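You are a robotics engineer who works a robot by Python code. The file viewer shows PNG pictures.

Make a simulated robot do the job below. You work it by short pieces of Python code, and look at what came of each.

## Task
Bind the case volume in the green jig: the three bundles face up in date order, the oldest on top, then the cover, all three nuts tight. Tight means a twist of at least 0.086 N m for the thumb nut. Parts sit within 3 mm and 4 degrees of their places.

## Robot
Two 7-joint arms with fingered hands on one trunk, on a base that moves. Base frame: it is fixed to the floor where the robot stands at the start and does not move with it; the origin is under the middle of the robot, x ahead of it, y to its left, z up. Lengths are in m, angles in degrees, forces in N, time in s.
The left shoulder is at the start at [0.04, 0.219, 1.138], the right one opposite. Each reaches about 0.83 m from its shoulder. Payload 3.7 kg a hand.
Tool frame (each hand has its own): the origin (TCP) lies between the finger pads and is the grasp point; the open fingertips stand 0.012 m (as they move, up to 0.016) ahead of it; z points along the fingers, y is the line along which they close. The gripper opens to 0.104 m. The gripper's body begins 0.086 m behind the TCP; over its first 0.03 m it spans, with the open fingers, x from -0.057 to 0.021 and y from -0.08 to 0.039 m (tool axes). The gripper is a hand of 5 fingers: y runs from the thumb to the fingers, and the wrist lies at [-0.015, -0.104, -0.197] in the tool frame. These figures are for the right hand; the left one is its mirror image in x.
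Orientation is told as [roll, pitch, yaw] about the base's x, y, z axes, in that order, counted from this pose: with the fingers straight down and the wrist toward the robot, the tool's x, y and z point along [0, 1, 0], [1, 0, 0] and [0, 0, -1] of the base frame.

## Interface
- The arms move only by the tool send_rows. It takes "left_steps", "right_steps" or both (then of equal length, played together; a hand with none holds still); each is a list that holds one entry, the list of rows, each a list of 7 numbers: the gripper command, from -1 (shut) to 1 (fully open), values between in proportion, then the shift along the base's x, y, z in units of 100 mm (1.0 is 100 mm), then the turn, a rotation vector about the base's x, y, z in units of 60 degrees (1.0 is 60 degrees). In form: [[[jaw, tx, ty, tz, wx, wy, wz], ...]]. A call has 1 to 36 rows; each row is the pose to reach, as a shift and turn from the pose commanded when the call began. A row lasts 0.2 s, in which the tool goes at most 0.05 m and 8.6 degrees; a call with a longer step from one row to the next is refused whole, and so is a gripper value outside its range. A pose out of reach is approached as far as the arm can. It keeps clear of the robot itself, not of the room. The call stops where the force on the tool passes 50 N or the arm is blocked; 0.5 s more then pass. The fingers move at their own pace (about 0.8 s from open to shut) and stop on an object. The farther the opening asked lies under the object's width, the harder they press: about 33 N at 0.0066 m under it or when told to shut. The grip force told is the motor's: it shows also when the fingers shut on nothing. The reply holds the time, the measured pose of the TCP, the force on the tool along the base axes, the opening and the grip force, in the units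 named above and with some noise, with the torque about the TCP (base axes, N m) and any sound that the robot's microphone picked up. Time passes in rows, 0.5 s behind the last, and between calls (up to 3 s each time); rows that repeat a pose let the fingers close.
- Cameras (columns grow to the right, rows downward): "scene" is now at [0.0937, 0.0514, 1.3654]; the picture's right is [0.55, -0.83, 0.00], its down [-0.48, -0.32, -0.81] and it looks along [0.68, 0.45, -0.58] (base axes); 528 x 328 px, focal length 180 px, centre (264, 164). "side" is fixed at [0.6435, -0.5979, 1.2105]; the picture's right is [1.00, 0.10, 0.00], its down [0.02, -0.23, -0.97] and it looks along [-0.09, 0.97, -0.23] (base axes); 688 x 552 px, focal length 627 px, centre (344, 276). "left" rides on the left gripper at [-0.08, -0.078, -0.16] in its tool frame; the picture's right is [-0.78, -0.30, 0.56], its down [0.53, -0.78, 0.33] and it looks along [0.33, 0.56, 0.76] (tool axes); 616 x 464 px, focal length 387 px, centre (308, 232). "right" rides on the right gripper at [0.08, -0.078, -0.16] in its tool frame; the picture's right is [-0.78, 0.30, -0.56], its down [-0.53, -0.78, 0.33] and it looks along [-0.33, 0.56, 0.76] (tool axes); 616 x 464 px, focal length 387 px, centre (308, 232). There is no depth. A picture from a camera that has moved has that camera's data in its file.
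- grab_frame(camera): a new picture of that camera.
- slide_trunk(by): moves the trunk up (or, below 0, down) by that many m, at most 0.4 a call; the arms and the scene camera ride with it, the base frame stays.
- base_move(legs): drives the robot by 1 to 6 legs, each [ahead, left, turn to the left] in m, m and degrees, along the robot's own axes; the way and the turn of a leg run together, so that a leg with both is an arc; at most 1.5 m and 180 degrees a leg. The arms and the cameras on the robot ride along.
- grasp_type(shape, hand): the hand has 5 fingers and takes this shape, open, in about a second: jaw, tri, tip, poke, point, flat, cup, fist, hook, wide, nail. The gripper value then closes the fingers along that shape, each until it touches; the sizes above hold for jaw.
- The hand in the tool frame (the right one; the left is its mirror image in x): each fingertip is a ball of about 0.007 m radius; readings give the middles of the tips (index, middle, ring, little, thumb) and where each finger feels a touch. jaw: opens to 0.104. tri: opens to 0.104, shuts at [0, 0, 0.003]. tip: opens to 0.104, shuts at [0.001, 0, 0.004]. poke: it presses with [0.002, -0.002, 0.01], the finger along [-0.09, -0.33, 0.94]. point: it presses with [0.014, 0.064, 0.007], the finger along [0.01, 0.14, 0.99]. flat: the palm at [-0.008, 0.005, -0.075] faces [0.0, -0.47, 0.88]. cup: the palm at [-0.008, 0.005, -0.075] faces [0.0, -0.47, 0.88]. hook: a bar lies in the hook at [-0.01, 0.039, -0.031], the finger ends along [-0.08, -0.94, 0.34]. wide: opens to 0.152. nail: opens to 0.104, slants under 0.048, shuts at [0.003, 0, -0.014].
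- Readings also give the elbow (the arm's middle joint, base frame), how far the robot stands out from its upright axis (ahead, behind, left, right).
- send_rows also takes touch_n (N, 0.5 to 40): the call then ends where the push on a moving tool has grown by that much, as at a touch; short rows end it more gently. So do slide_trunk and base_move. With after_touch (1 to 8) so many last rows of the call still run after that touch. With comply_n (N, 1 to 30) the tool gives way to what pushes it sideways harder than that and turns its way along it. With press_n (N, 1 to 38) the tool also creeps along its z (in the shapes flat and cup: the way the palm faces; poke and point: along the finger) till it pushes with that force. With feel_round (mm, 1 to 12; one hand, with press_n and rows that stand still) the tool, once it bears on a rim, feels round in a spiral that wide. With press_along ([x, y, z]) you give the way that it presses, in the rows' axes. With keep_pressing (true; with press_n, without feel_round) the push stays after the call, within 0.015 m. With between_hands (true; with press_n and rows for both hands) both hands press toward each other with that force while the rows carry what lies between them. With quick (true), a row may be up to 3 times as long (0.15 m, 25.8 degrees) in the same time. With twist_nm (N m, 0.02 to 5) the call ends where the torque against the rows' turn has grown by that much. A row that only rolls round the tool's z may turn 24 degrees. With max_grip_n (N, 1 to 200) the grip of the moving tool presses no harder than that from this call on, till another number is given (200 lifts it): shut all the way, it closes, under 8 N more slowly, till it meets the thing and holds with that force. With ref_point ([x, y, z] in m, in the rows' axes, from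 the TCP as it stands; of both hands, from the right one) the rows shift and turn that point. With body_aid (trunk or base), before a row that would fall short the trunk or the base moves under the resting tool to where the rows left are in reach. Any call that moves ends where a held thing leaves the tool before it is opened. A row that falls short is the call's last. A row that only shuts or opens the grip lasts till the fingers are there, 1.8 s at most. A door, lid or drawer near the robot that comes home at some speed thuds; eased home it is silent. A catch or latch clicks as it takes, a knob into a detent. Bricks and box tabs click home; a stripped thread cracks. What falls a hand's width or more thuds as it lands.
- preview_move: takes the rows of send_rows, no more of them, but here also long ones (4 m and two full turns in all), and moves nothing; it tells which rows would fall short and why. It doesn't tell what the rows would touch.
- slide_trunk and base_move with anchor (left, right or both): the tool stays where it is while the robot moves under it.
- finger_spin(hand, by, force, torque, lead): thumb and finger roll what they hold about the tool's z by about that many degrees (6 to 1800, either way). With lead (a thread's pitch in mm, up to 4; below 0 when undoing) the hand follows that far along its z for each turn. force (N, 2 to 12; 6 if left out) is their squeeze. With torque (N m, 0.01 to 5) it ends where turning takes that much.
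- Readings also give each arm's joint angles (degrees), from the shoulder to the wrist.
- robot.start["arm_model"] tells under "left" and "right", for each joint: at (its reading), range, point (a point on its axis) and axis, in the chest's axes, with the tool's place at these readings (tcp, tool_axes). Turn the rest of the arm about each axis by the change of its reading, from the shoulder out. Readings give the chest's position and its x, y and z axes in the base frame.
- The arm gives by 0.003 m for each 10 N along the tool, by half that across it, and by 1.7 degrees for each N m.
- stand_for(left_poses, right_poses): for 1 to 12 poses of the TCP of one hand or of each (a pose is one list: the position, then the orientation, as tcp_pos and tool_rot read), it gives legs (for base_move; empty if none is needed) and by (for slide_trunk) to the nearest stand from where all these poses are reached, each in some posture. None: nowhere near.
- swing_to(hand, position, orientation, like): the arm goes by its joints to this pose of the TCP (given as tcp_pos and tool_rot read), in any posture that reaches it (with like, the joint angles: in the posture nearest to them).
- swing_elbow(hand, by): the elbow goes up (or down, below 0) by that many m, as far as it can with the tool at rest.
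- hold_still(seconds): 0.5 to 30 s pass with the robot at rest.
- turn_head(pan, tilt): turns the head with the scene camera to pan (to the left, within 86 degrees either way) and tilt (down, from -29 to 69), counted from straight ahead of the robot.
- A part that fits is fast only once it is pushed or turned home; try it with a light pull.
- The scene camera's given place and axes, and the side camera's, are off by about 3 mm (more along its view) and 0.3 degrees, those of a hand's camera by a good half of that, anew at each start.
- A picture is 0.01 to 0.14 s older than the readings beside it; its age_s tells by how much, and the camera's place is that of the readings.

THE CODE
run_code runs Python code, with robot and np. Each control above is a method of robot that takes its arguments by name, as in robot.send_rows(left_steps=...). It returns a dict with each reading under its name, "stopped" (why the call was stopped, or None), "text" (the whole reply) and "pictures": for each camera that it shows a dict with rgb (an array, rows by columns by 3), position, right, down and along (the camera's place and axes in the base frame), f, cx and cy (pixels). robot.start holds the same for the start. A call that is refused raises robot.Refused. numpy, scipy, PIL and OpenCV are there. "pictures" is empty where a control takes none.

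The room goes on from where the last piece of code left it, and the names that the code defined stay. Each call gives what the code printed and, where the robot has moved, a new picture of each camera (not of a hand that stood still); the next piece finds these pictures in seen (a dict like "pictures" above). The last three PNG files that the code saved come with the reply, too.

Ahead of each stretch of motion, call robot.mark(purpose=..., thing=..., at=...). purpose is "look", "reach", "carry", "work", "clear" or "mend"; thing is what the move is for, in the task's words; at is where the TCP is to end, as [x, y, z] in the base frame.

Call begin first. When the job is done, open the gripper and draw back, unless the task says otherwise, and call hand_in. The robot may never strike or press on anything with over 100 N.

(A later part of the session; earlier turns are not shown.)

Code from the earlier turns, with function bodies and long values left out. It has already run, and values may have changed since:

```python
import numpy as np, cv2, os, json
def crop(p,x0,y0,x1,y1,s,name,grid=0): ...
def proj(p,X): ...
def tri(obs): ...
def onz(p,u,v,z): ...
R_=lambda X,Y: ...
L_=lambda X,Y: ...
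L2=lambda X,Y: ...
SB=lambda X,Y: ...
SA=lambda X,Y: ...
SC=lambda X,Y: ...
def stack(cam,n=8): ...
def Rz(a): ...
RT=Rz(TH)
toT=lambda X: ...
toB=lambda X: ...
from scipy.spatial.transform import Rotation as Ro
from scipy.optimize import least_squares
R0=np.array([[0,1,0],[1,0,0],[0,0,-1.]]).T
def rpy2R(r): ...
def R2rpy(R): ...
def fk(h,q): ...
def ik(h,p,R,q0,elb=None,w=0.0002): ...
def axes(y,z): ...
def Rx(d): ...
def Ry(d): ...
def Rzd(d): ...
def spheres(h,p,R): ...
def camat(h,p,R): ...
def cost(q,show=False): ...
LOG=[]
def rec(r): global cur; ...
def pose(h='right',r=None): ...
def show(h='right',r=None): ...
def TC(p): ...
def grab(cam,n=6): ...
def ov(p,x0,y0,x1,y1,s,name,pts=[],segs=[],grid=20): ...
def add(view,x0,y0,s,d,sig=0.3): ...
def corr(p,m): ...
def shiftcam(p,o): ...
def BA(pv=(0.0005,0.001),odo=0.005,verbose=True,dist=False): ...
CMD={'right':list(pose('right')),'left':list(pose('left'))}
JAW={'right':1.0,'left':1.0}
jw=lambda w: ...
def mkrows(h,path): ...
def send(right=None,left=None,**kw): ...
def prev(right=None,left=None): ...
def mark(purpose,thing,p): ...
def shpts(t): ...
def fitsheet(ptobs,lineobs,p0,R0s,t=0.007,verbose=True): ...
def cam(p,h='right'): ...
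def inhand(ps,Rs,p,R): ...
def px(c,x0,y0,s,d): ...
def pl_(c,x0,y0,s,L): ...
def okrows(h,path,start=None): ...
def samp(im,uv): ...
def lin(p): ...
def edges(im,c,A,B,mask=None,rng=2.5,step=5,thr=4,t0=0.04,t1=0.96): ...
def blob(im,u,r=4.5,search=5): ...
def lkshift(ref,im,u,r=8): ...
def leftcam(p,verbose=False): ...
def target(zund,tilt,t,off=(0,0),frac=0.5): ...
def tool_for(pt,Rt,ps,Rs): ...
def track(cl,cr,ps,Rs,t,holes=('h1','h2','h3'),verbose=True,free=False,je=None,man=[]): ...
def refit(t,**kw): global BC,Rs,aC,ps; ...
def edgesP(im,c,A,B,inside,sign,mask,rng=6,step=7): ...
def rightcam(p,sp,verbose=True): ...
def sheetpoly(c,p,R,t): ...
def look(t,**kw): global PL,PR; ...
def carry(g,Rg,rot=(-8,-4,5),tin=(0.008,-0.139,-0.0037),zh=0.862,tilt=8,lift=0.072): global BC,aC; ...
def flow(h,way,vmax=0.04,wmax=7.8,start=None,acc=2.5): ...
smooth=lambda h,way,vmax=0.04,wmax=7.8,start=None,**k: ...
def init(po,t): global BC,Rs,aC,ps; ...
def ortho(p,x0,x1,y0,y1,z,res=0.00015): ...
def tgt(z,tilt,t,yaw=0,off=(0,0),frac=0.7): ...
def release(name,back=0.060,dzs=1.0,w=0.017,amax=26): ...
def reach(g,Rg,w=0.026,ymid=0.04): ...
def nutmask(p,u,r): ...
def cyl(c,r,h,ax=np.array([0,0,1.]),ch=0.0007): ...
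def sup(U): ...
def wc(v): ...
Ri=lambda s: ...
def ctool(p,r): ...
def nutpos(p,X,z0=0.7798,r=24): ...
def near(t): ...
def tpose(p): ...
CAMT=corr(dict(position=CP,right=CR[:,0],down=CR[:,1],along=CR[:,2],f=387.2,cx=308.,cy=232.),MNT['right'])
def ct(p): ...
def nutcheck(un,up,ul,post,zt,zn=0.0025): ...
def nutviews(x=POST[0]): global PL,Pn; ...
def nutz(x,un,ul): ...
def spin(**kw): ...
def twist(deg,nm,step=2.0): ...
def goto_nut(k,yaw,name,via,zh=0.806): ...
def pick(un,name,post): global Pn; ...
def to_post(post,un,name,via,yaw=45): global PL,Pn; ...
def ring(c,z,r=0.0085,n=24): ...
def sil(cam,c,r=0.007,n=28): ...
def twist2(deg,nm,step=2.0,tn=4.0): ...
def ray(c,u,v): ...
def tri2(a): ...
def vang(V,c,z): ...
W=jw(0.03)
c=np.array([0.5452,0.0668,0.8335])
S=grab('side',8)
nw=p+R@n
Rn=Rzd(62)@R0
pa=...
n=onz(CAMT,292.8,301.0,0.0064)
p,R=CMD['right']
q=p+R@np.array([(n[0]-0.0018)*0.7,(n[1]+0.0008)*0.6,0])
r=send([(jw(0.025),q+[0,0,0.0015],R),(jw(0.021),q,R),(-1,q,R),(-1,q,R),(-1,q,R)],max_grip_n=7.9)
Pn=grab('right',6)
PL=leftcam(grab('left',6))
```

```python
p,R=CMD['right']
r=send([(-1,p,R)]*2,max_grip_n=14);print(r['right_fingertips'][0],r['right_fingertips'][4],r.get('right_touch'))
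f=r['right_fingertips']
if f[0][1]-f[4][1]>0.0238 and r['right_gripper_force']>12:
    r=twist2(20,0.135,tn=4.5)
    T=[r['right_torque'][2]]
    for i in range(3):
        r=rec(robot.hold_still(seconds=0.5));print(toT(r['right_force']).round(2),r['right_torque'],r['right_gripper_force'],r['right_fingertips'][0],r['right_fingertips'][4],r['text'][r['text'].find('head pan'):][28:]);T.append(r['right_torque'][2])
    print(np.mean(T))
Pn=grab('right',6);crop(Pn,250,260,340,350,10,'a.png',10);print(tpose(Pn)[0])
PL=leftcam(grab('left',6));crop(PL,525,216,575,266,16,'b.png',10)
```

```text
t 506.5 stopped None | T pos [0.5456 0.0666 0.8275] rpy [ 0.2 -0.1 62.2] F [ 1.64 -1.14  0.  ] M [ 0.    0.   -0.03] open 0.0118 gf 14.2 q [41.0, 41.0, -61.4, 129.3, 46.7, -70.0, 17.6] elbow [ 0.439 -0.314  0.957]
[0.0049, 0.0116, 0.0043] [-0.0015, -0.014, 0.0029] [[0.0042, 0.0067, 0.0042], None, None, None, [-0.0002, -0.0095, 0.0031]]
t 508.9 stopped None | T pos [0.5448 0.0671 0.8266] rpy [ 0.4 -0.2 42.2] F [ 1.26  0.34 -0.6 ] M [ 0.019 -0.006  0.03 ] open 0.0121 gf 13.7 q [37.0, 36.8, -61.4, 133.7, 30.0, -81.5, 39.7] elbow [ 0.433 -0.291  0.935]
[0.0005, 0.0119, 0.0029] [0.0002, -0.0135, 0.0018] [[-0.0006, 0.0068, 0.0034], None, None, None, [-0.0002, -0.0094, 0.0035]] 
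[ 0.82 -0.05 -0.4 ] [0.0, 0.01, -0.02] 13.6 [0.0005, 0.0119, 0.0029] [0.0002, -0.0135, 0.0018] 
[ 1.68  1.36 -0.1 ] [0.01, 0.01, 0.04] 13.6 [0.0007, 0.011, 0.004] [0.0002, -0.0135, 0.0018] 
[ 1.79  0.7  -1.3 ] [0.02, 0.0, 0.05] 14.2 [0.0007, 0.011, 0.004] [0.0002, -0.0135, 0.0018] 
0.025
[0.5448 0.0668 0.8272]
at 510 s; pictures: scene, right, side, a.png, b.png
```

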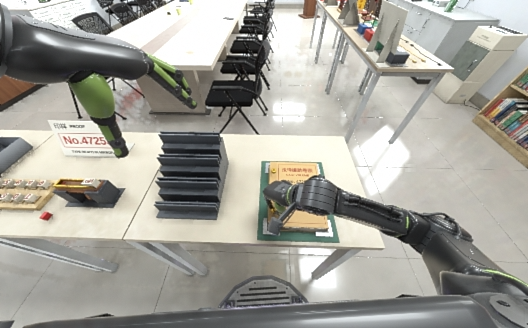

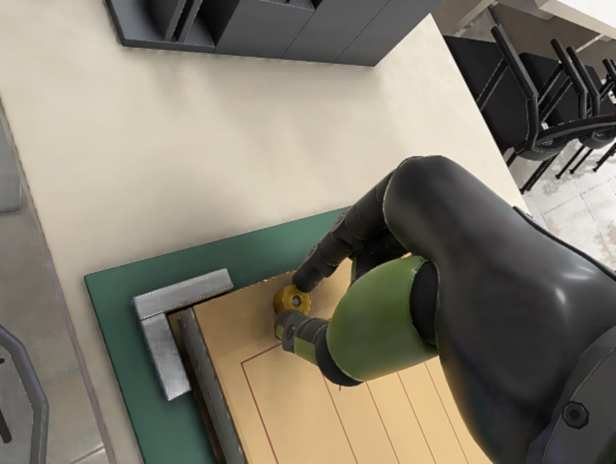

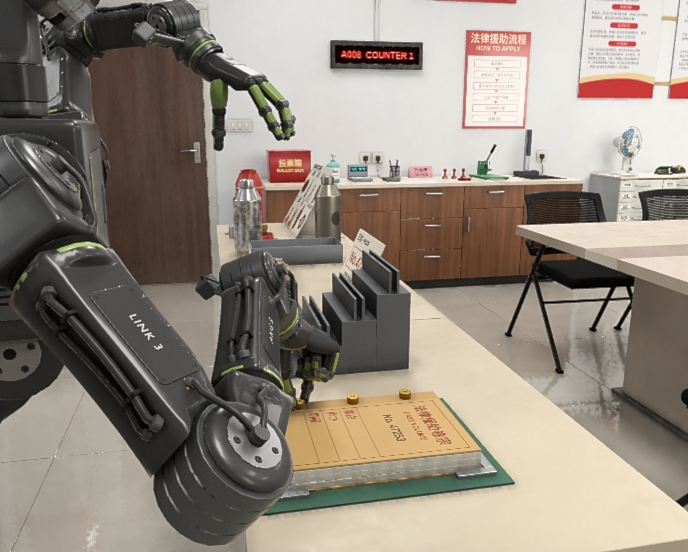

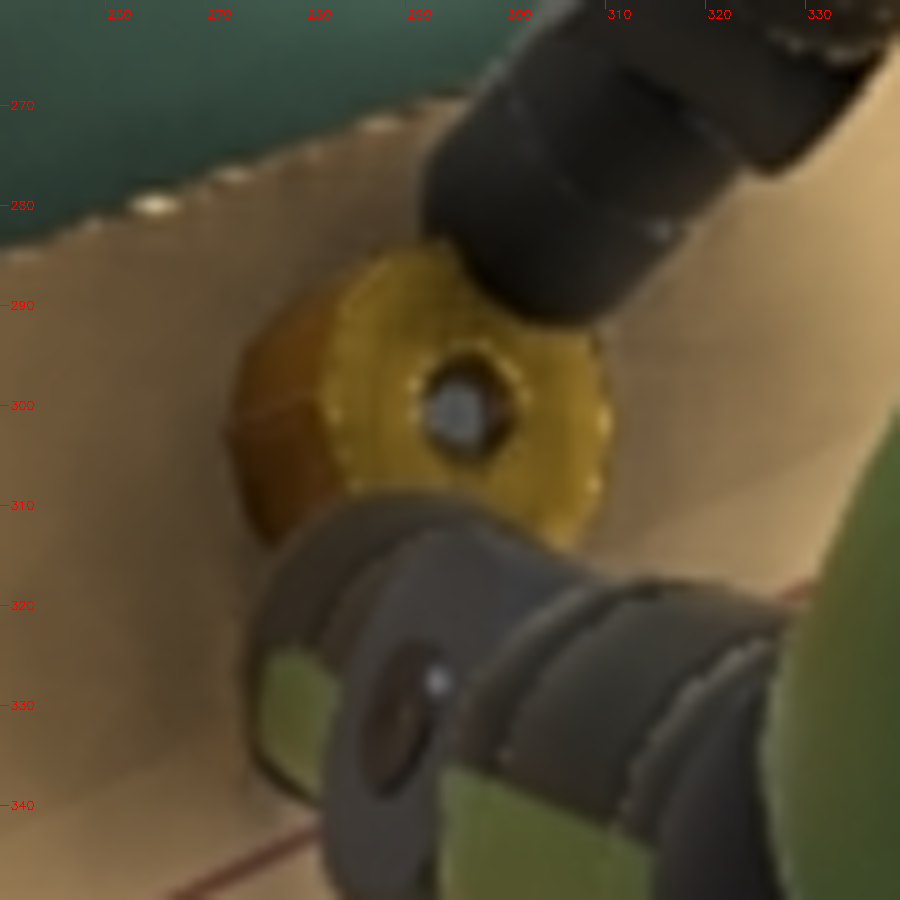

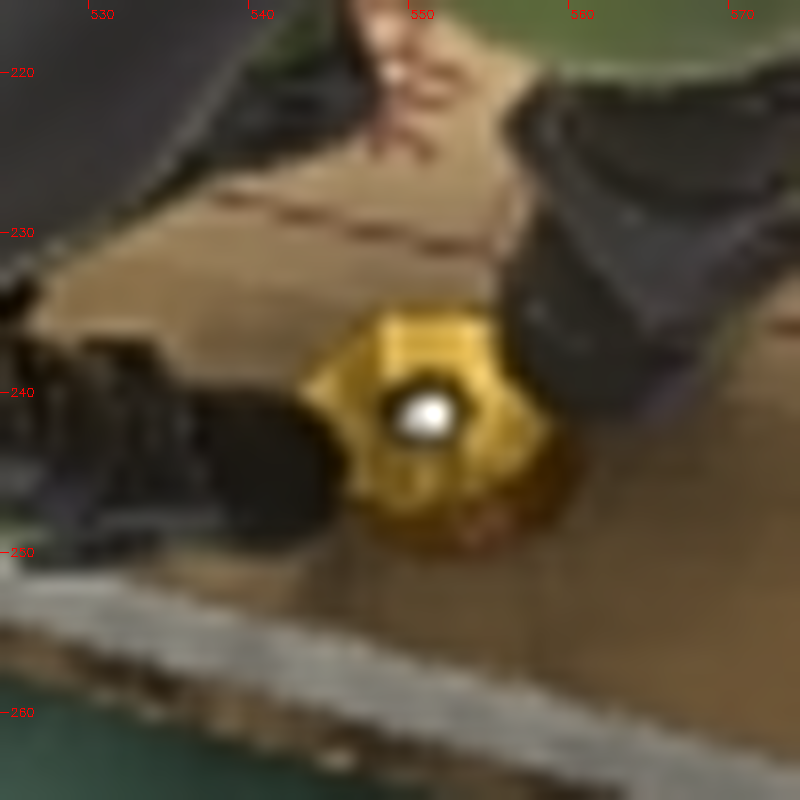

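```python
t=cur['text'];print(t[t.find('right joints allow'):t.find('trunk travel')])
r=twist2(34,0.115,tn=5)
T=[r['right_torque'][2]]
for i in range(3):
    r=rec(robot.hold_still(seconds=0.5));print(toT(r['right_force']).round(2),r['right_torque'],r['right_gripper_force'],r['right_fingertips'][0],r['right_fingertips'][4],r['text'][r['text'].find('head pan'):][28:]);T.append(r['right_torque'][2])
print(np.mean(T))
Pn=grab('right',6);crop(Pn,250,260,340,350,10,'a.png',10);print(tpose(Pn)[0])
PL=leftcam(grab('left',6));crop(PL,525,216,575,266,16,'b.png',10)
```

```text
t 514.1 stopped None | T pos [0.5449 0.0671 0.8261] rpy [ 0.2 -0.2  8.2] F [-0.02 -2.4   1.8 ] M [0.018 0.026 0.08 ] open 0.0115 gf 14.1 q [32.0, 23.4, -63.1, 133.5, 7.0, -108.2, 65.3] elbow [ 0.428 -0.224  0.892]
[0.0007, 0.011, 0.004] [0.0003, -0.0148, 0.0029] [[-0.0002, 0.0069, 0.004], None, None, None, [0.0001, -0.0096, 0.0028]] 
[-0.05 -2.18  1.5 ] [-0.01, -0.01, 0.07] 13.9 [0.0007, 0.011, 0.004] [0.0003, -0.0148, 0.0029] 
[-0.51 -1.31  1.1 ] [-0.04, 0.04, 0.1] 14.0 [0.0007, 0.011, 0.004] [0.0003, -0.0148, 0.0029] 
[ 0.24 -2.59  1.6 ] [-0.01, 0.0, 0.07] 13.9 [0.0007, 0.011, 0.004] [0.0003, -0.0148, 0.0029] 
0.08
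[0.545  0.0658 0.8265]
at 516 s; pictures: scene, right, side, a.png, b.png
```

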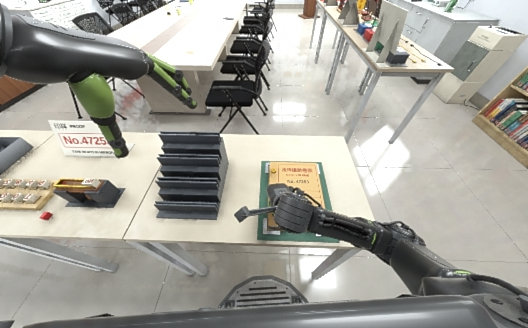

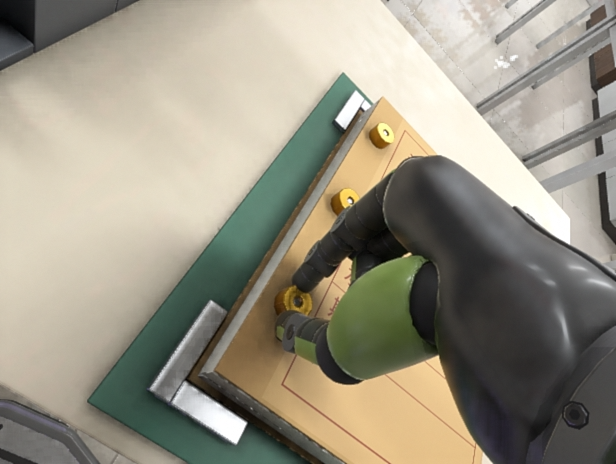

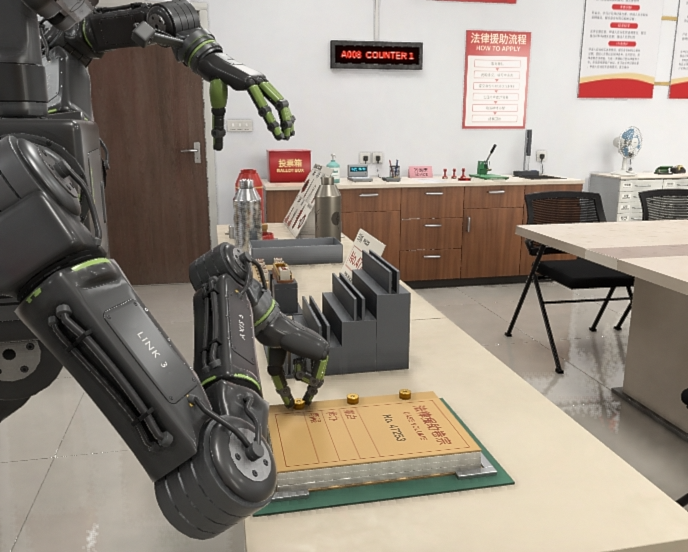

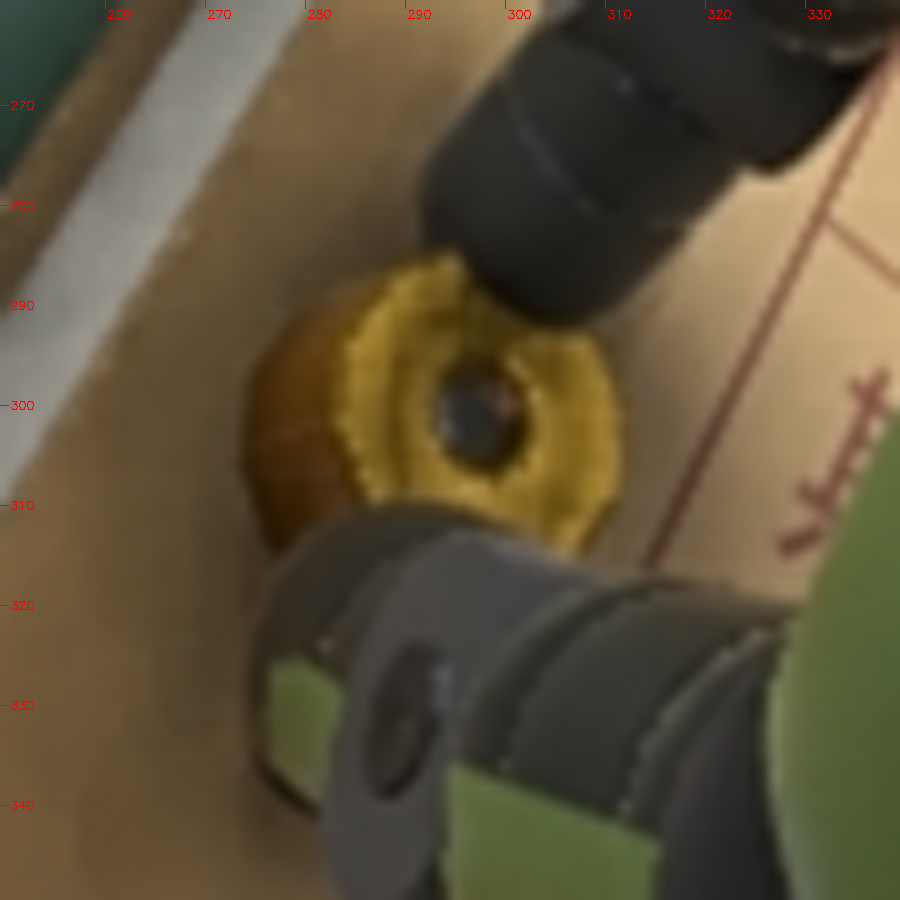

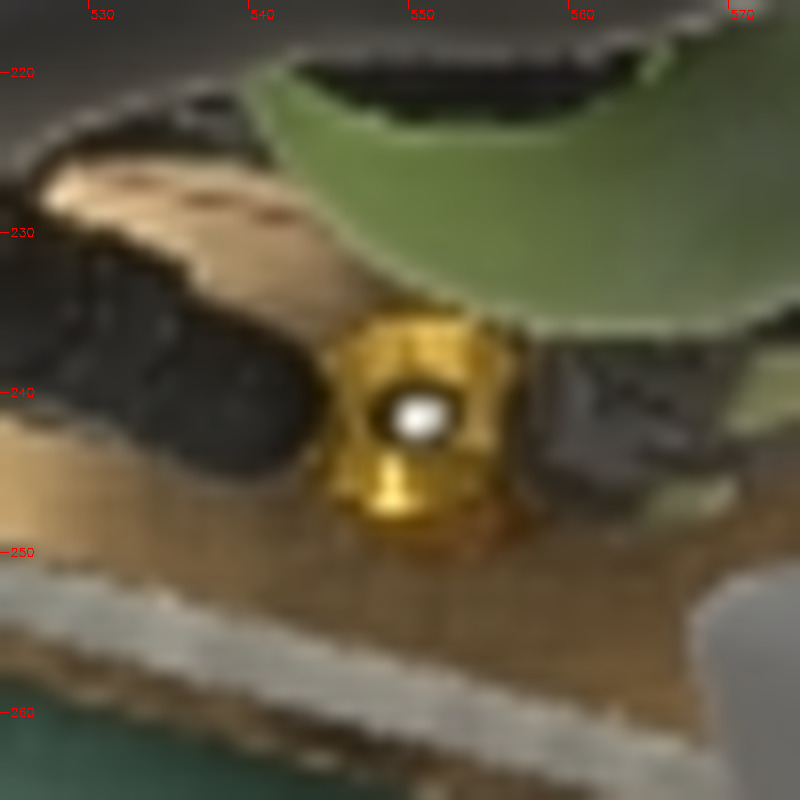

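```python
print(LOG[-4]['text'][LOG[-4]['text'].find('right joints allow'):][:90])
p,R=CMD['right']
rows=mkrows('right',[(-1,p,Rzd(-2.0*(i+1))@R) for i in range(20)])
print(robot.preview_move(right_steps=[rows])['text'])
am=robot.start['arm_model']['right'];print(am if len(str(am))<2500 else [ (j['range']) for j in am['joints']])
```

```text
right joints allow a turn about the tool's z of: [10.0, -270.0]
trunk travel left (down, u
every row is in reach
right fingertips at the last pose, as now bent (base frame): [[0.511, 0.224, 0.822], [0.496, 0.219, 0.885], [0.489, 0.203, 0.892], [0.485, 0.192, 0.897], [0.486, 0.23, 0.823]]
{'at': [131.81, 8.15, -71.77, 108.73, 100.87, -106.09, 102.91], 'range': [[-66.0, 170.0], [-23.0, 147.0], [-147.0, 147.0], [2.0, 144.0], [-164.0, 164.0], [-115.0, 115.0], [-172.0, 172.0]], 'point': [[0.0396, -0.1531, 0.0003], [0.0396, -0.2216, 0.0001], [0.1098, -0.2352, 0.0629], [0.2714, -0.2482, 0.2159], [0.2529, -0.1572, 0.2395], [0.1853, 0.0291, 0.2586], [0.2184, 0.0293, 0.2147]], 'axis': [[0.0, -1.0, -0.0021], [0.6669, 0.0016, -0.7452], [0.7376, -0.1431, 0.6598], [-0.6664, -0.3112, 0.6775], [-0.3395, 0.9357, 0.0959], [0.7775, 0.2218, 0.5884], [0.6027, 0.0043, -0.798]], 'slides': [False, False, False, False, False, False, False], 'tcp': [0.2899, 0.0451, 0.0615], 'tool_axes': [[-0.0012, 1.0, 0.0044], [1.0, 0.0012, 0.0011], [0.0011, 0.0044, -1.0]]}
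at 516 s; pictures: scene, side
```

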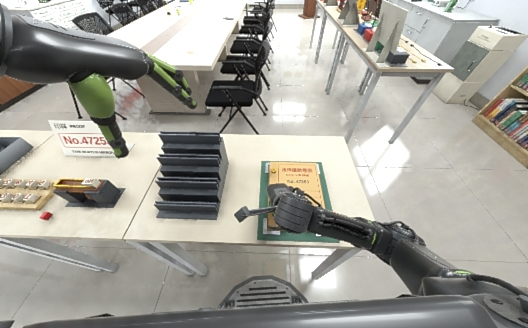

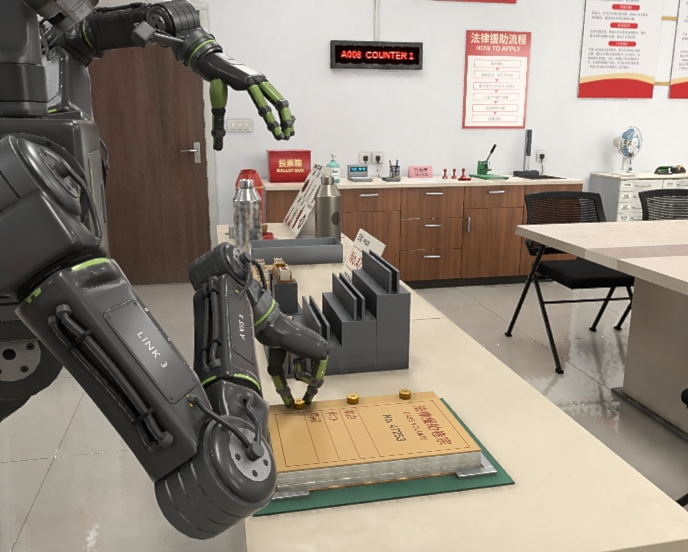

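```python
def FK(qd,r=None):
    r=r or cur;P=np.array(am['point']);A=np.array(am['axis']);T_=np.eye(4);pts=[]
    for k in range(7):
        pts.append((T_@np.r_[P[k],1])[:3])
        Rk=Ro.from_rotvec(A[k]/np.linalg.norm(A[k])*np.radians(qd[k]-am['at'][k])).as_matrix();Tk=np.eye(4);Tk[:3,:3]=Rk;Tk[:3,3]=P[k]-Rk@P[k];T_=T_@Tk
    C_=np.array(r['chest axes']).T;c0=np.array(r['chest position'])
    w=lambda x:toT(c0+C_@x)
    return w((T_@np.r_[am['tcp'],1])[:3]),RT.T@C_@T_[:3,:3]@np.array(am['tool_axes']).T,[w(x) for x in pts]
q0=np.array(cur['right_joint angles']);f0=FK(q0);print(f0[0],R2rpy(f0[1]),f0[2][3],toT(cur['right_elbow']))
lo_=np.array(am['range'])[:,0]+2;hi_=np.array(am['range'])[:,1]-2
qq=q0.copy()
for d in range(4,41,4):
    Rt_=Rzd(-d)@f0[1];qp=qq.copy()
    def e(x):
        a=FK(x);return np.r_[(a[0]-f0[0])*1e4,Ro.from_matrix(a[1]@Rt_.T).as_rotvec(degrees=True)*10,(x-qp)*0.05]
    qq=least_squares(e,np.clip(qq,lo_+.01,hi_-.01),bounds=(lo_,hi_)).x;a=FK(qq);print(d,qq.round(0),a[2][3].round(3),a[2][5].round(3))
```

```text
[0.5451 0.0646 0.8264] [ 0.3322 -0.2184  8.2538] [ 0.4278 -0.2278  0.8904] [ 0.4295 -0.2251  0.8919]
4 [  32.   22.  -63.  133.    5. -111.   68.] [ 0.427 -0.219  0.887] [0.441 0.041 1.023]
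8 [  40.   23.  -72.  132.   10. -113.   80.] [ 0.46  -0.224  0.915] [0.44  0.048 1.023]
12 [  52.   24.  -83.  131.   19. -113.   96.] [ 0.499 -0.225  0.959] [0.439 0.055 1.023]
16 [  60.   23.  -90.  130.   26. -113.  108.] [ 0.521 -0.217  0.989] [0.439 0.063 1.023]
20 [  66.   21.  -95.  129.   31. -113.  117.] [ 0.535 -0.207  1.013] [0.439 0.07  1.023]
24 [  70.   20.  -98.  128.   36. -113.  124.] [ 0.545 -0.196  1.031] [0.439 0.078 1.023]
28 [  73.   18. -101.  127.   40. -113.  131.] [ 0.552 -0.186  1.045] [0.441 0.085 1.023]
32 [  76.   16. -103.  125.   44. -113.  137.] [ 0.557 -0.176  1.057] [0.442 0.092 1.023]
36 [  78.   14. -104.  124.   48. -113.  142.] [ 0.561 -0.167  1.066] [0.444 0.099 1.023]
40 [  79.   13. -105.  122.   51. -113.  147.] [ 0.563 -0.159  1.074] [0.447 0.106 1.023]
at 516 s; pictures: none, as the robot has not moved
```

```python
mark('work','third thumb nut: tighten it',CMD['right'][0])
r=rec(robot.swing_elbow(hand='right',by=0.13));show();print(r['right_fingertips'][0],r['right_fingertips'][4],r.get('right_touch'))
t=r['text'];print(t[t.find('right joints allow'):t.find('trunk travel')],t[t.find('head pan'):][28:])
Pn=grab('right',6);crop(Pn,250,260,340,350,10,'a.png',10);print(tpose(Pn)[0])
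```

```text
t 517.0 stopped None | T pos [0.5444 0.0657 0.8258] rpy [ 0.2 -0.2  8.2] F [ 0.65 -2.3   1.5 ] M [-0.028 -0.023  0.09 ] open 0.0123 gf 13.8 q [66.2, 29.3, -95.7, 133.6, 26.1, -98.4, 98.2] elbow [ 0.523 -0.248  1.022]
[0.0007, 0.011, 0.004] [0.0012, -0.0144, 0.0031] [[-0.0007, 0.0071, 0.0045], None, None, None, [0.0017, -0.0102, 0.0035]]
 
[0.5452 0.0655 0.826 ]
at 517 s; pictures: scene, side, a.png
```

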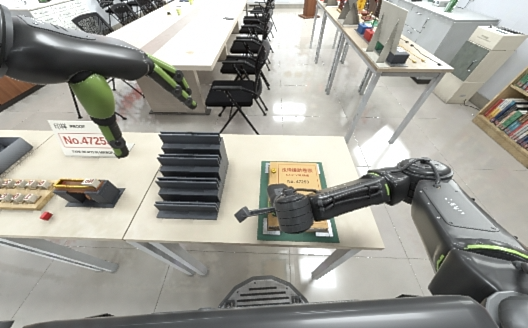

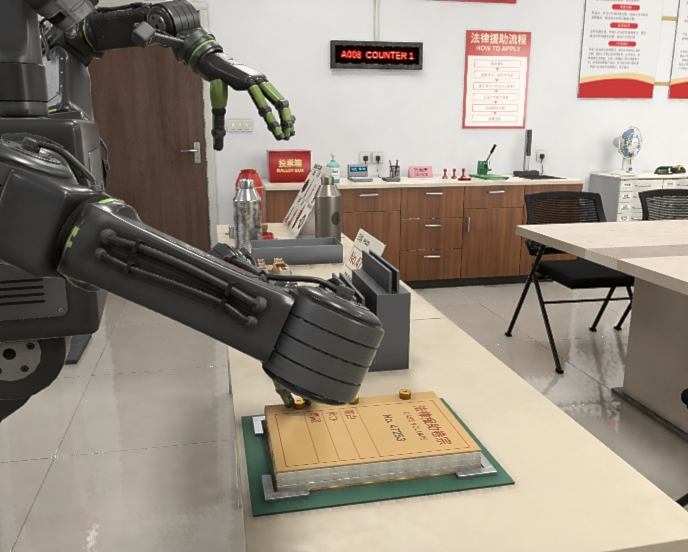

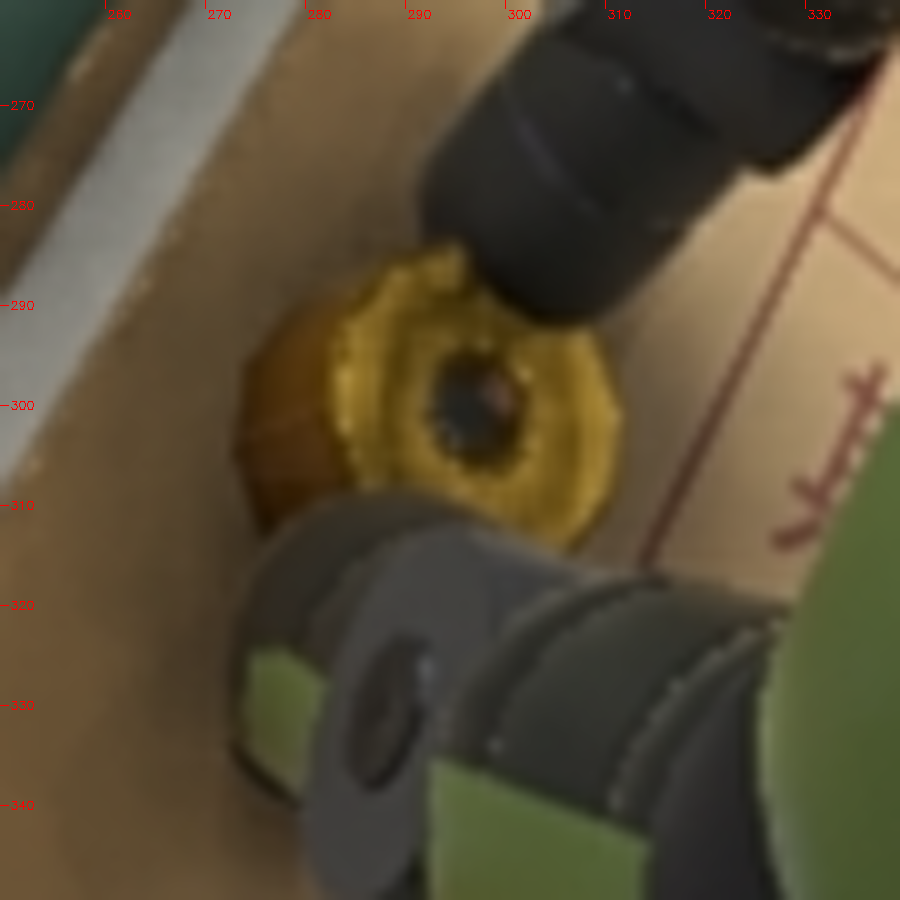

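```python
mark('work','near thumb nut',CMD['right'][0])
r=twist2(26,0.06,tn=5)
ts=[]
for i in range(3):
    r=rec(robot.hold_still(seconds=0.5)); ts.append(r['right_torque'][2]); show('right')
print(ts,np.mean(ts), r['right_fingertips'][0], r['right_fingertips'][4], r.get('right_touch'))
```

```text
t 520.0 stopped None | T pos [0.5451 0.0664 0.8266] rpy [  0.2  -0.1 -17.6] F [ 0.78 -0.87  0.9 ] M [-0.022 -0.004  0.16 ] open 0.0118 gf 13.6 q [68.1, 19.3, -96.6, 127.6, 35.3, -115.1, 124.5] elbow [ 0.544 -0.19   1.023]
[0.0007, 0.011, 0.004] [0.0011, -0.0148, 0.0024] [[0.0001, 0.0073, 0.0043], None, None, None, [0.0019, -0.0102, 0.0024]] 
t 520.5 stopped None | T pos [0.5451 0.0664 0.8266] rpy [  0.1  -0.1 -17.6] F [ 2.09 -0.02  0.8 ] M [-0.023  0.028  0.12 ] open 0.0118 gf 14.1 q [68.1, 19.3, -96.6, 127.6, 35.3, -115.1, 124.4] elbow [ 0.543 -0.192  1.023]
t 521.0 stopped None | T pos [0.5451 0.0662 0.8266] rpy [  0.1  -0.1 -17.6] F [ 1.56 -0.38  1.3 ] M [ 0.001 -0.032  0.12 ] open 0.0116 gf 14.3 q [68.1, 19.3, -96.6, 127.6, 35.3, -115.1, 124.3] elbow [ 0.543 -0.192  1.023]
t 521.5 stopped None | T pos [0.5451 0.066  0.8266] rpy [  0.1  -0.1 -17.6] F [1.57 0.35 0.7 ] M [-0.01   0.003  0.15 ] open 0.0112 gf 13.8 q [68.1, 19.4, -96.6, 127.6, 35.3, -115.1, 124.3] elbow [ 0.543 -0.192  1.023]
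[0.12, 0.12, 0.15] 0.13 [0.0007, 0.011, 0.004] [0.0011, -0.0156, 0.0036] [[0.0001, 0.0064, 0.004], None, None, None, [0.0022, -0.0097, 0.0028]]
at 522 s; pictures: scene, right, side
```

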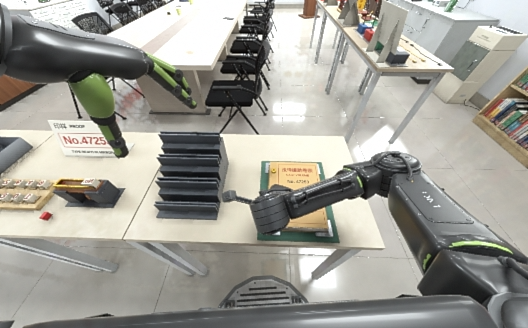

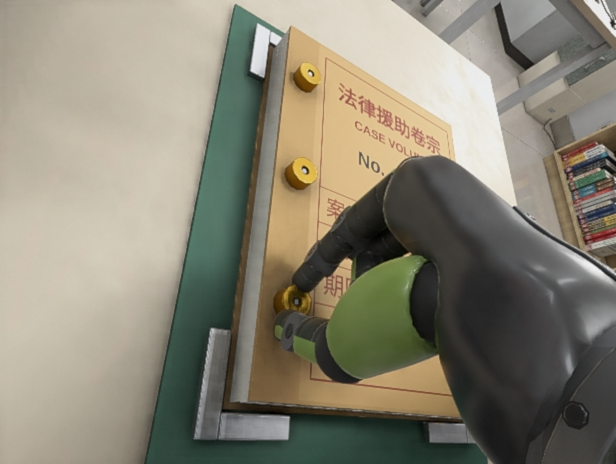

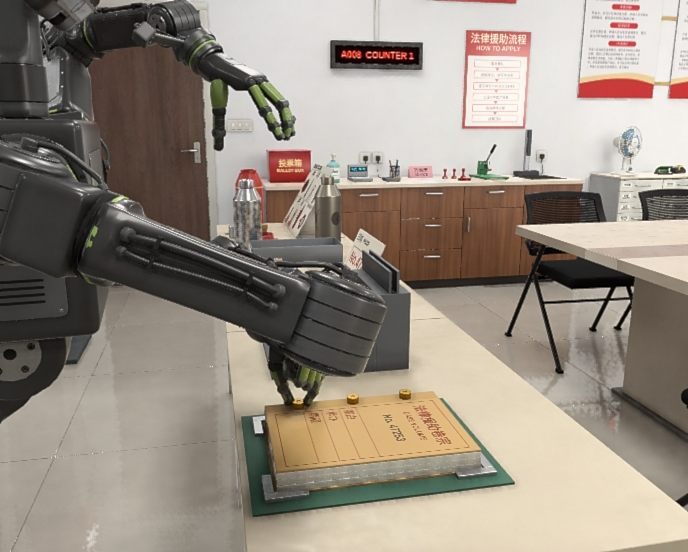

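```python
p,R=CMD['right']; p=np.array(p)
pm,Rm=pose('right')
path=[(jw(0.033),p,R),(jw(0.033),p+[0,0,0.008],R),(jw(0.036),p+[0,0,0.022],R)]
end=np.array([0.47,-0.06,1.0])
rest=smooth('right',[(jw(0.06),p+[0,-0.005,0.07],R),(1.0,end,Rzd(10)@R)],vmax=0.035,start=(jw(0.036),p+[0,0,0.022],R)) if False else None
```

```text
at 522 s; pictures: none, as the robot has not moved
```

```python
p,R=CMD['right']; p=np.array(p)
path=[(jw(0.033),p,R),(jw(0.033),p+[0,0,0.008],R),(jw(0.036),p+[0,0,0.022],R)]
end=np.array([0.46,-0.10,1.0])
rest=smooth('right',[(jw(0.06),p+[0,-0.005,0.07],R),(1.0,end,Rzd(15)@R)],vmax=0.035,start=path[-1])
OUT=path+rest
print(len(OUT)); 
for o in OUT: print(round(o[0],2),o[1].round(3))
prev(OUT);
```

```text
14
-0.37 [0.546 0.068 0.826]
-0.37 [0.546 0.068 0.834]
-0.31 [0.546 0.068 0.848]
-0.24 [0.546 0.067 0.854]
-0.06 [0.546 0.066 0.873]
0.22 [0.546 0.06  0.904]
0.46 [0.54  0.046 0.932]
0.65 [0.53  0.025 0.954]
0.79 [0.517 0.001 0.971]
0.89 [ 0.502 -0.025  0.984]
0.96 [ 0.487 -0.052  0.992]
0.99 [ 0.473 -0.078  0.998]
1.0 [ 0.463 -0.094  1.   ]
1.0 [ 0.46 -0.1   1.  ]
right hand would fall short: row 9, 10, 11, 12, 13, 14 (row 9: joint 4 at its end (1 is at the shoulder); short by 0.02 m and 1.0 degrees; the last pose is in reach with the trunk moved by -0.15 m; with body_aid the robot looks for a place from which the rows are in reach)
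right fingertips at the last pose, as now bent (base frame): [[0.479, 0.044, 0.997], [0.468, 0.032, 1.06], [0.47, 0.015, 1.067], [0.472, 0.003, 1.072], [0.453, 0.038, 0.998]]
at 522 s; pictures: scene, side
```

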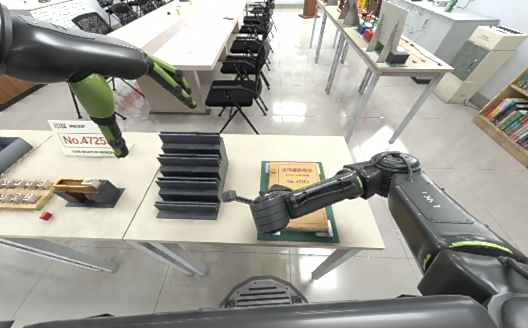

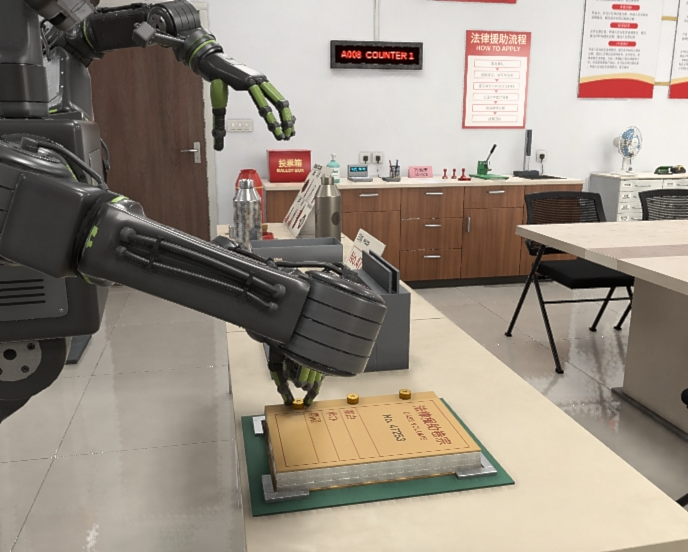

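```python
end=np.array([0.565,0.05,1.0])
rest=smooth('right',[(jw(0.06),p+[0,0,0.07],R),(1.0,end,Rzd(10)@R)],vmax=0.035,start=path[-1])
OUT=path+rest
print(len(OUT)); prev(OUT);
```

```text
11
every row is in reach
right fingertips at the last pose, as now bent (base frame): [[0.534, 0.218, 0.997], [0.523, 0.207, 1.06], [0.524, 0.189, 1.067], [0.524, 0.177, 1.072], [0.509, 0.213, 0.998]]
at 522 s; pictures: scene, side
```

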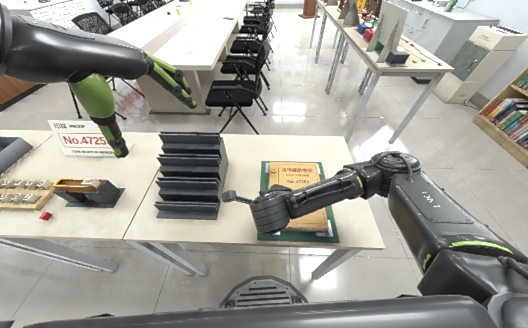

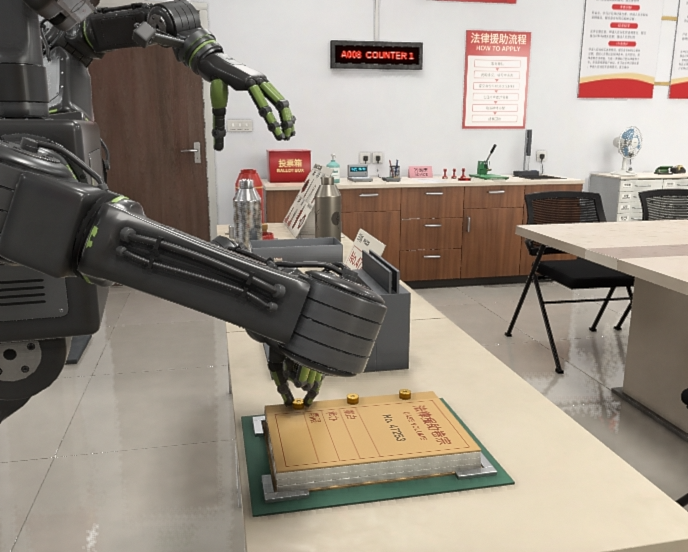

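```python
mark('clear','near thumb nut',end)
r=send(OUT)
print(r['text'][r['text'].find('head pan'):])
# free-air torque bias from the log
fr=[l['right_torque'][2] for l in LOG if 'right_touch' not in l and l.get('right_gripper_force',9)<1]
print(len(fr),np.mean(fr),np.std(fr), np.mean(fr[-15:]))
```

```text
t 525.0 stopped None | T pos [0.5642 0.0508 1.0011] rpy [ 0.1 -0.4 -7.8] F [ 0.07 -0.44  0.  ] M [-0.003 -0.01   0.   ] open 0.0976 gf 0.1 q [109.7, 26.5, -94.6, 133.5, 72.9, -99.0, 117.9] elbow [ 0.539 -0.23   1.239]
head pan, tilt: [-3.1, 50.0]
42 -0.0016666666666666668 0.0155711373207071 -0.002
at 525 s; pictures: scene, right, side
```

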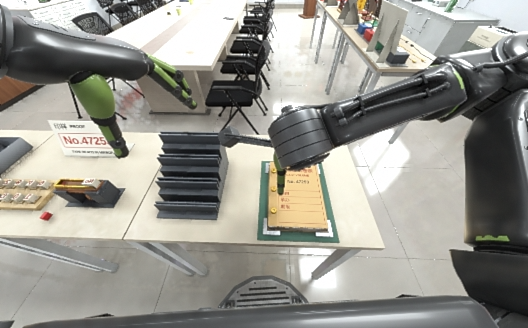

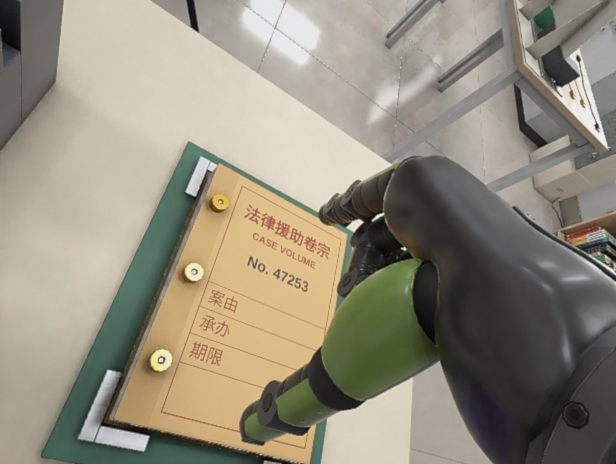

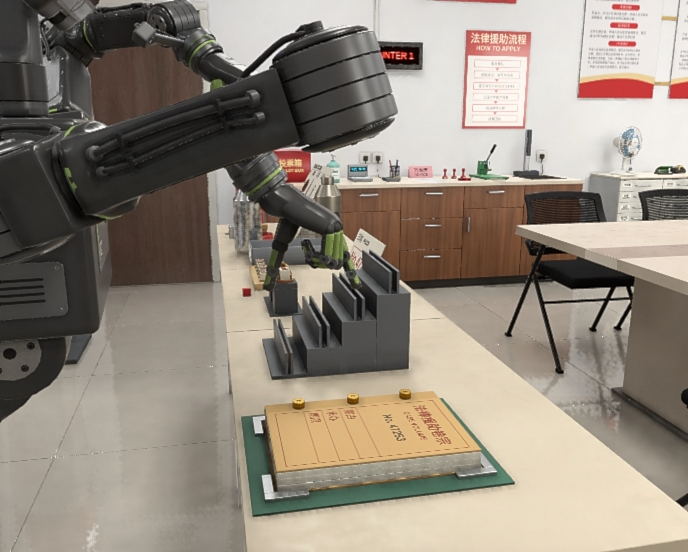

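```python
s=grab('side',4); rr=grab('right',4); l=grab('left',4)
crop(s,230,370,530,530,4,'fin_side.png',False)
crop(rr,30,130,380,464,3,'fin_right.png',False)
crop(l,340,120,616,360,4,'fin_left.png',False)
```

```text
at 528 s; pictures: fin_side.png, fin_right.png, fin_left.png
```

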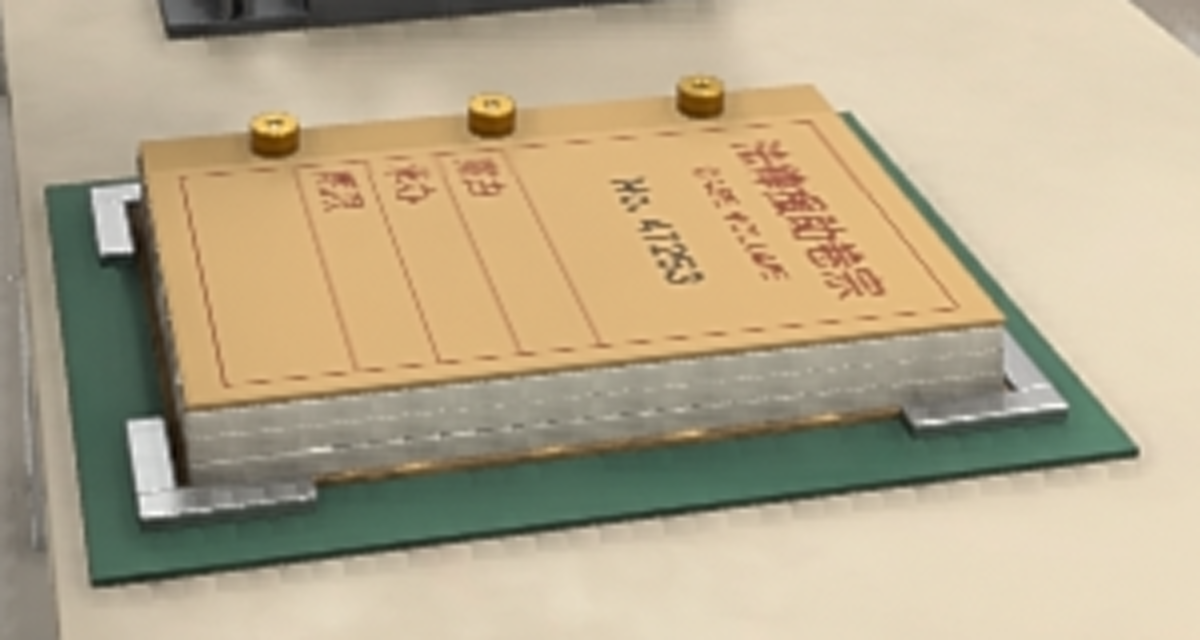

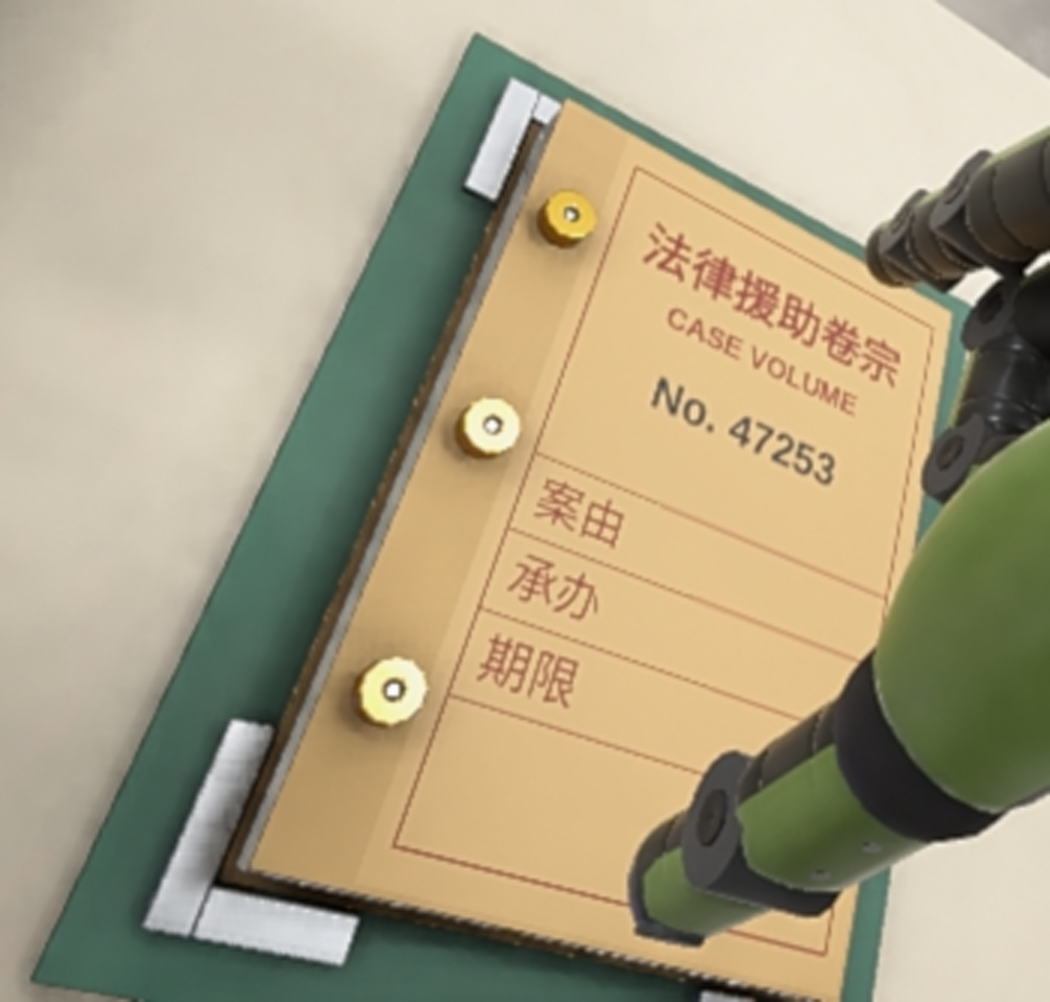

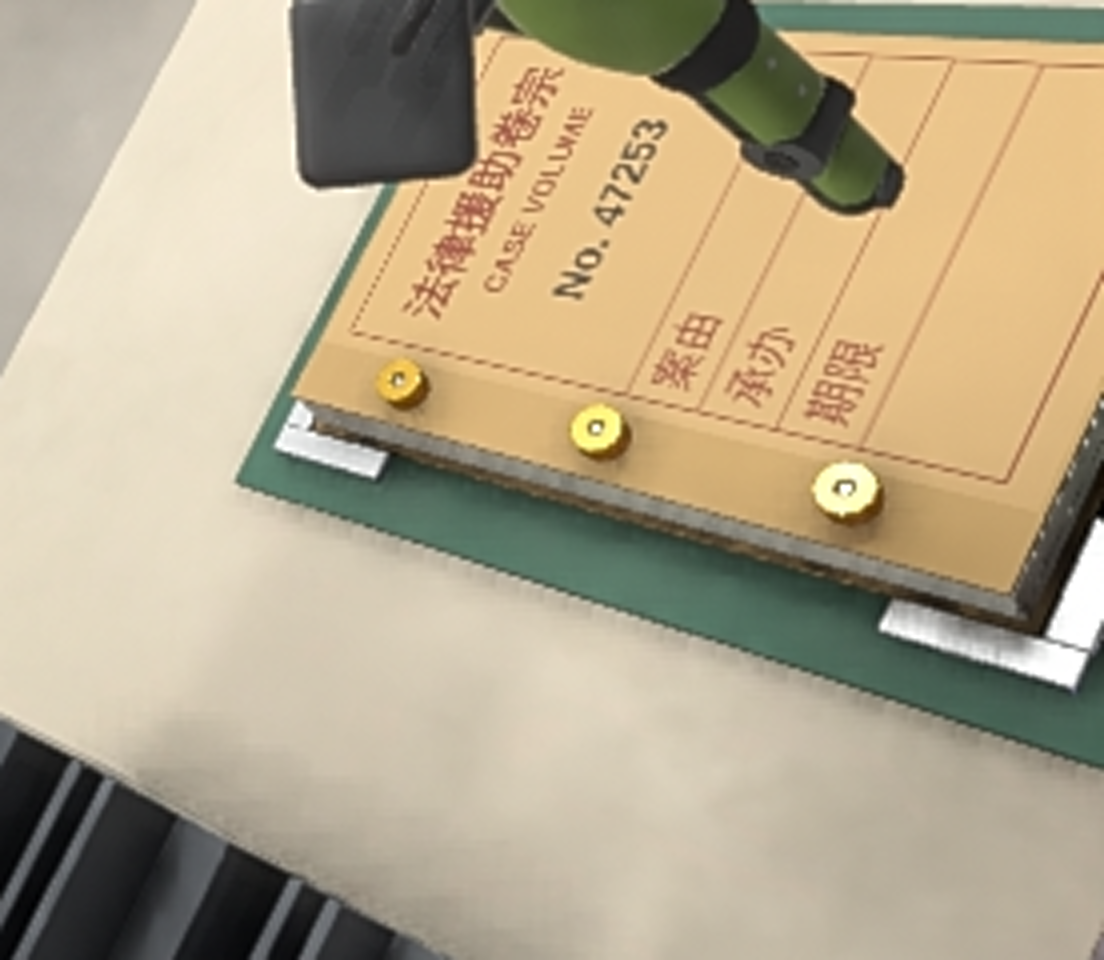

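Request:
hand_in()

```text
Handed in.
```

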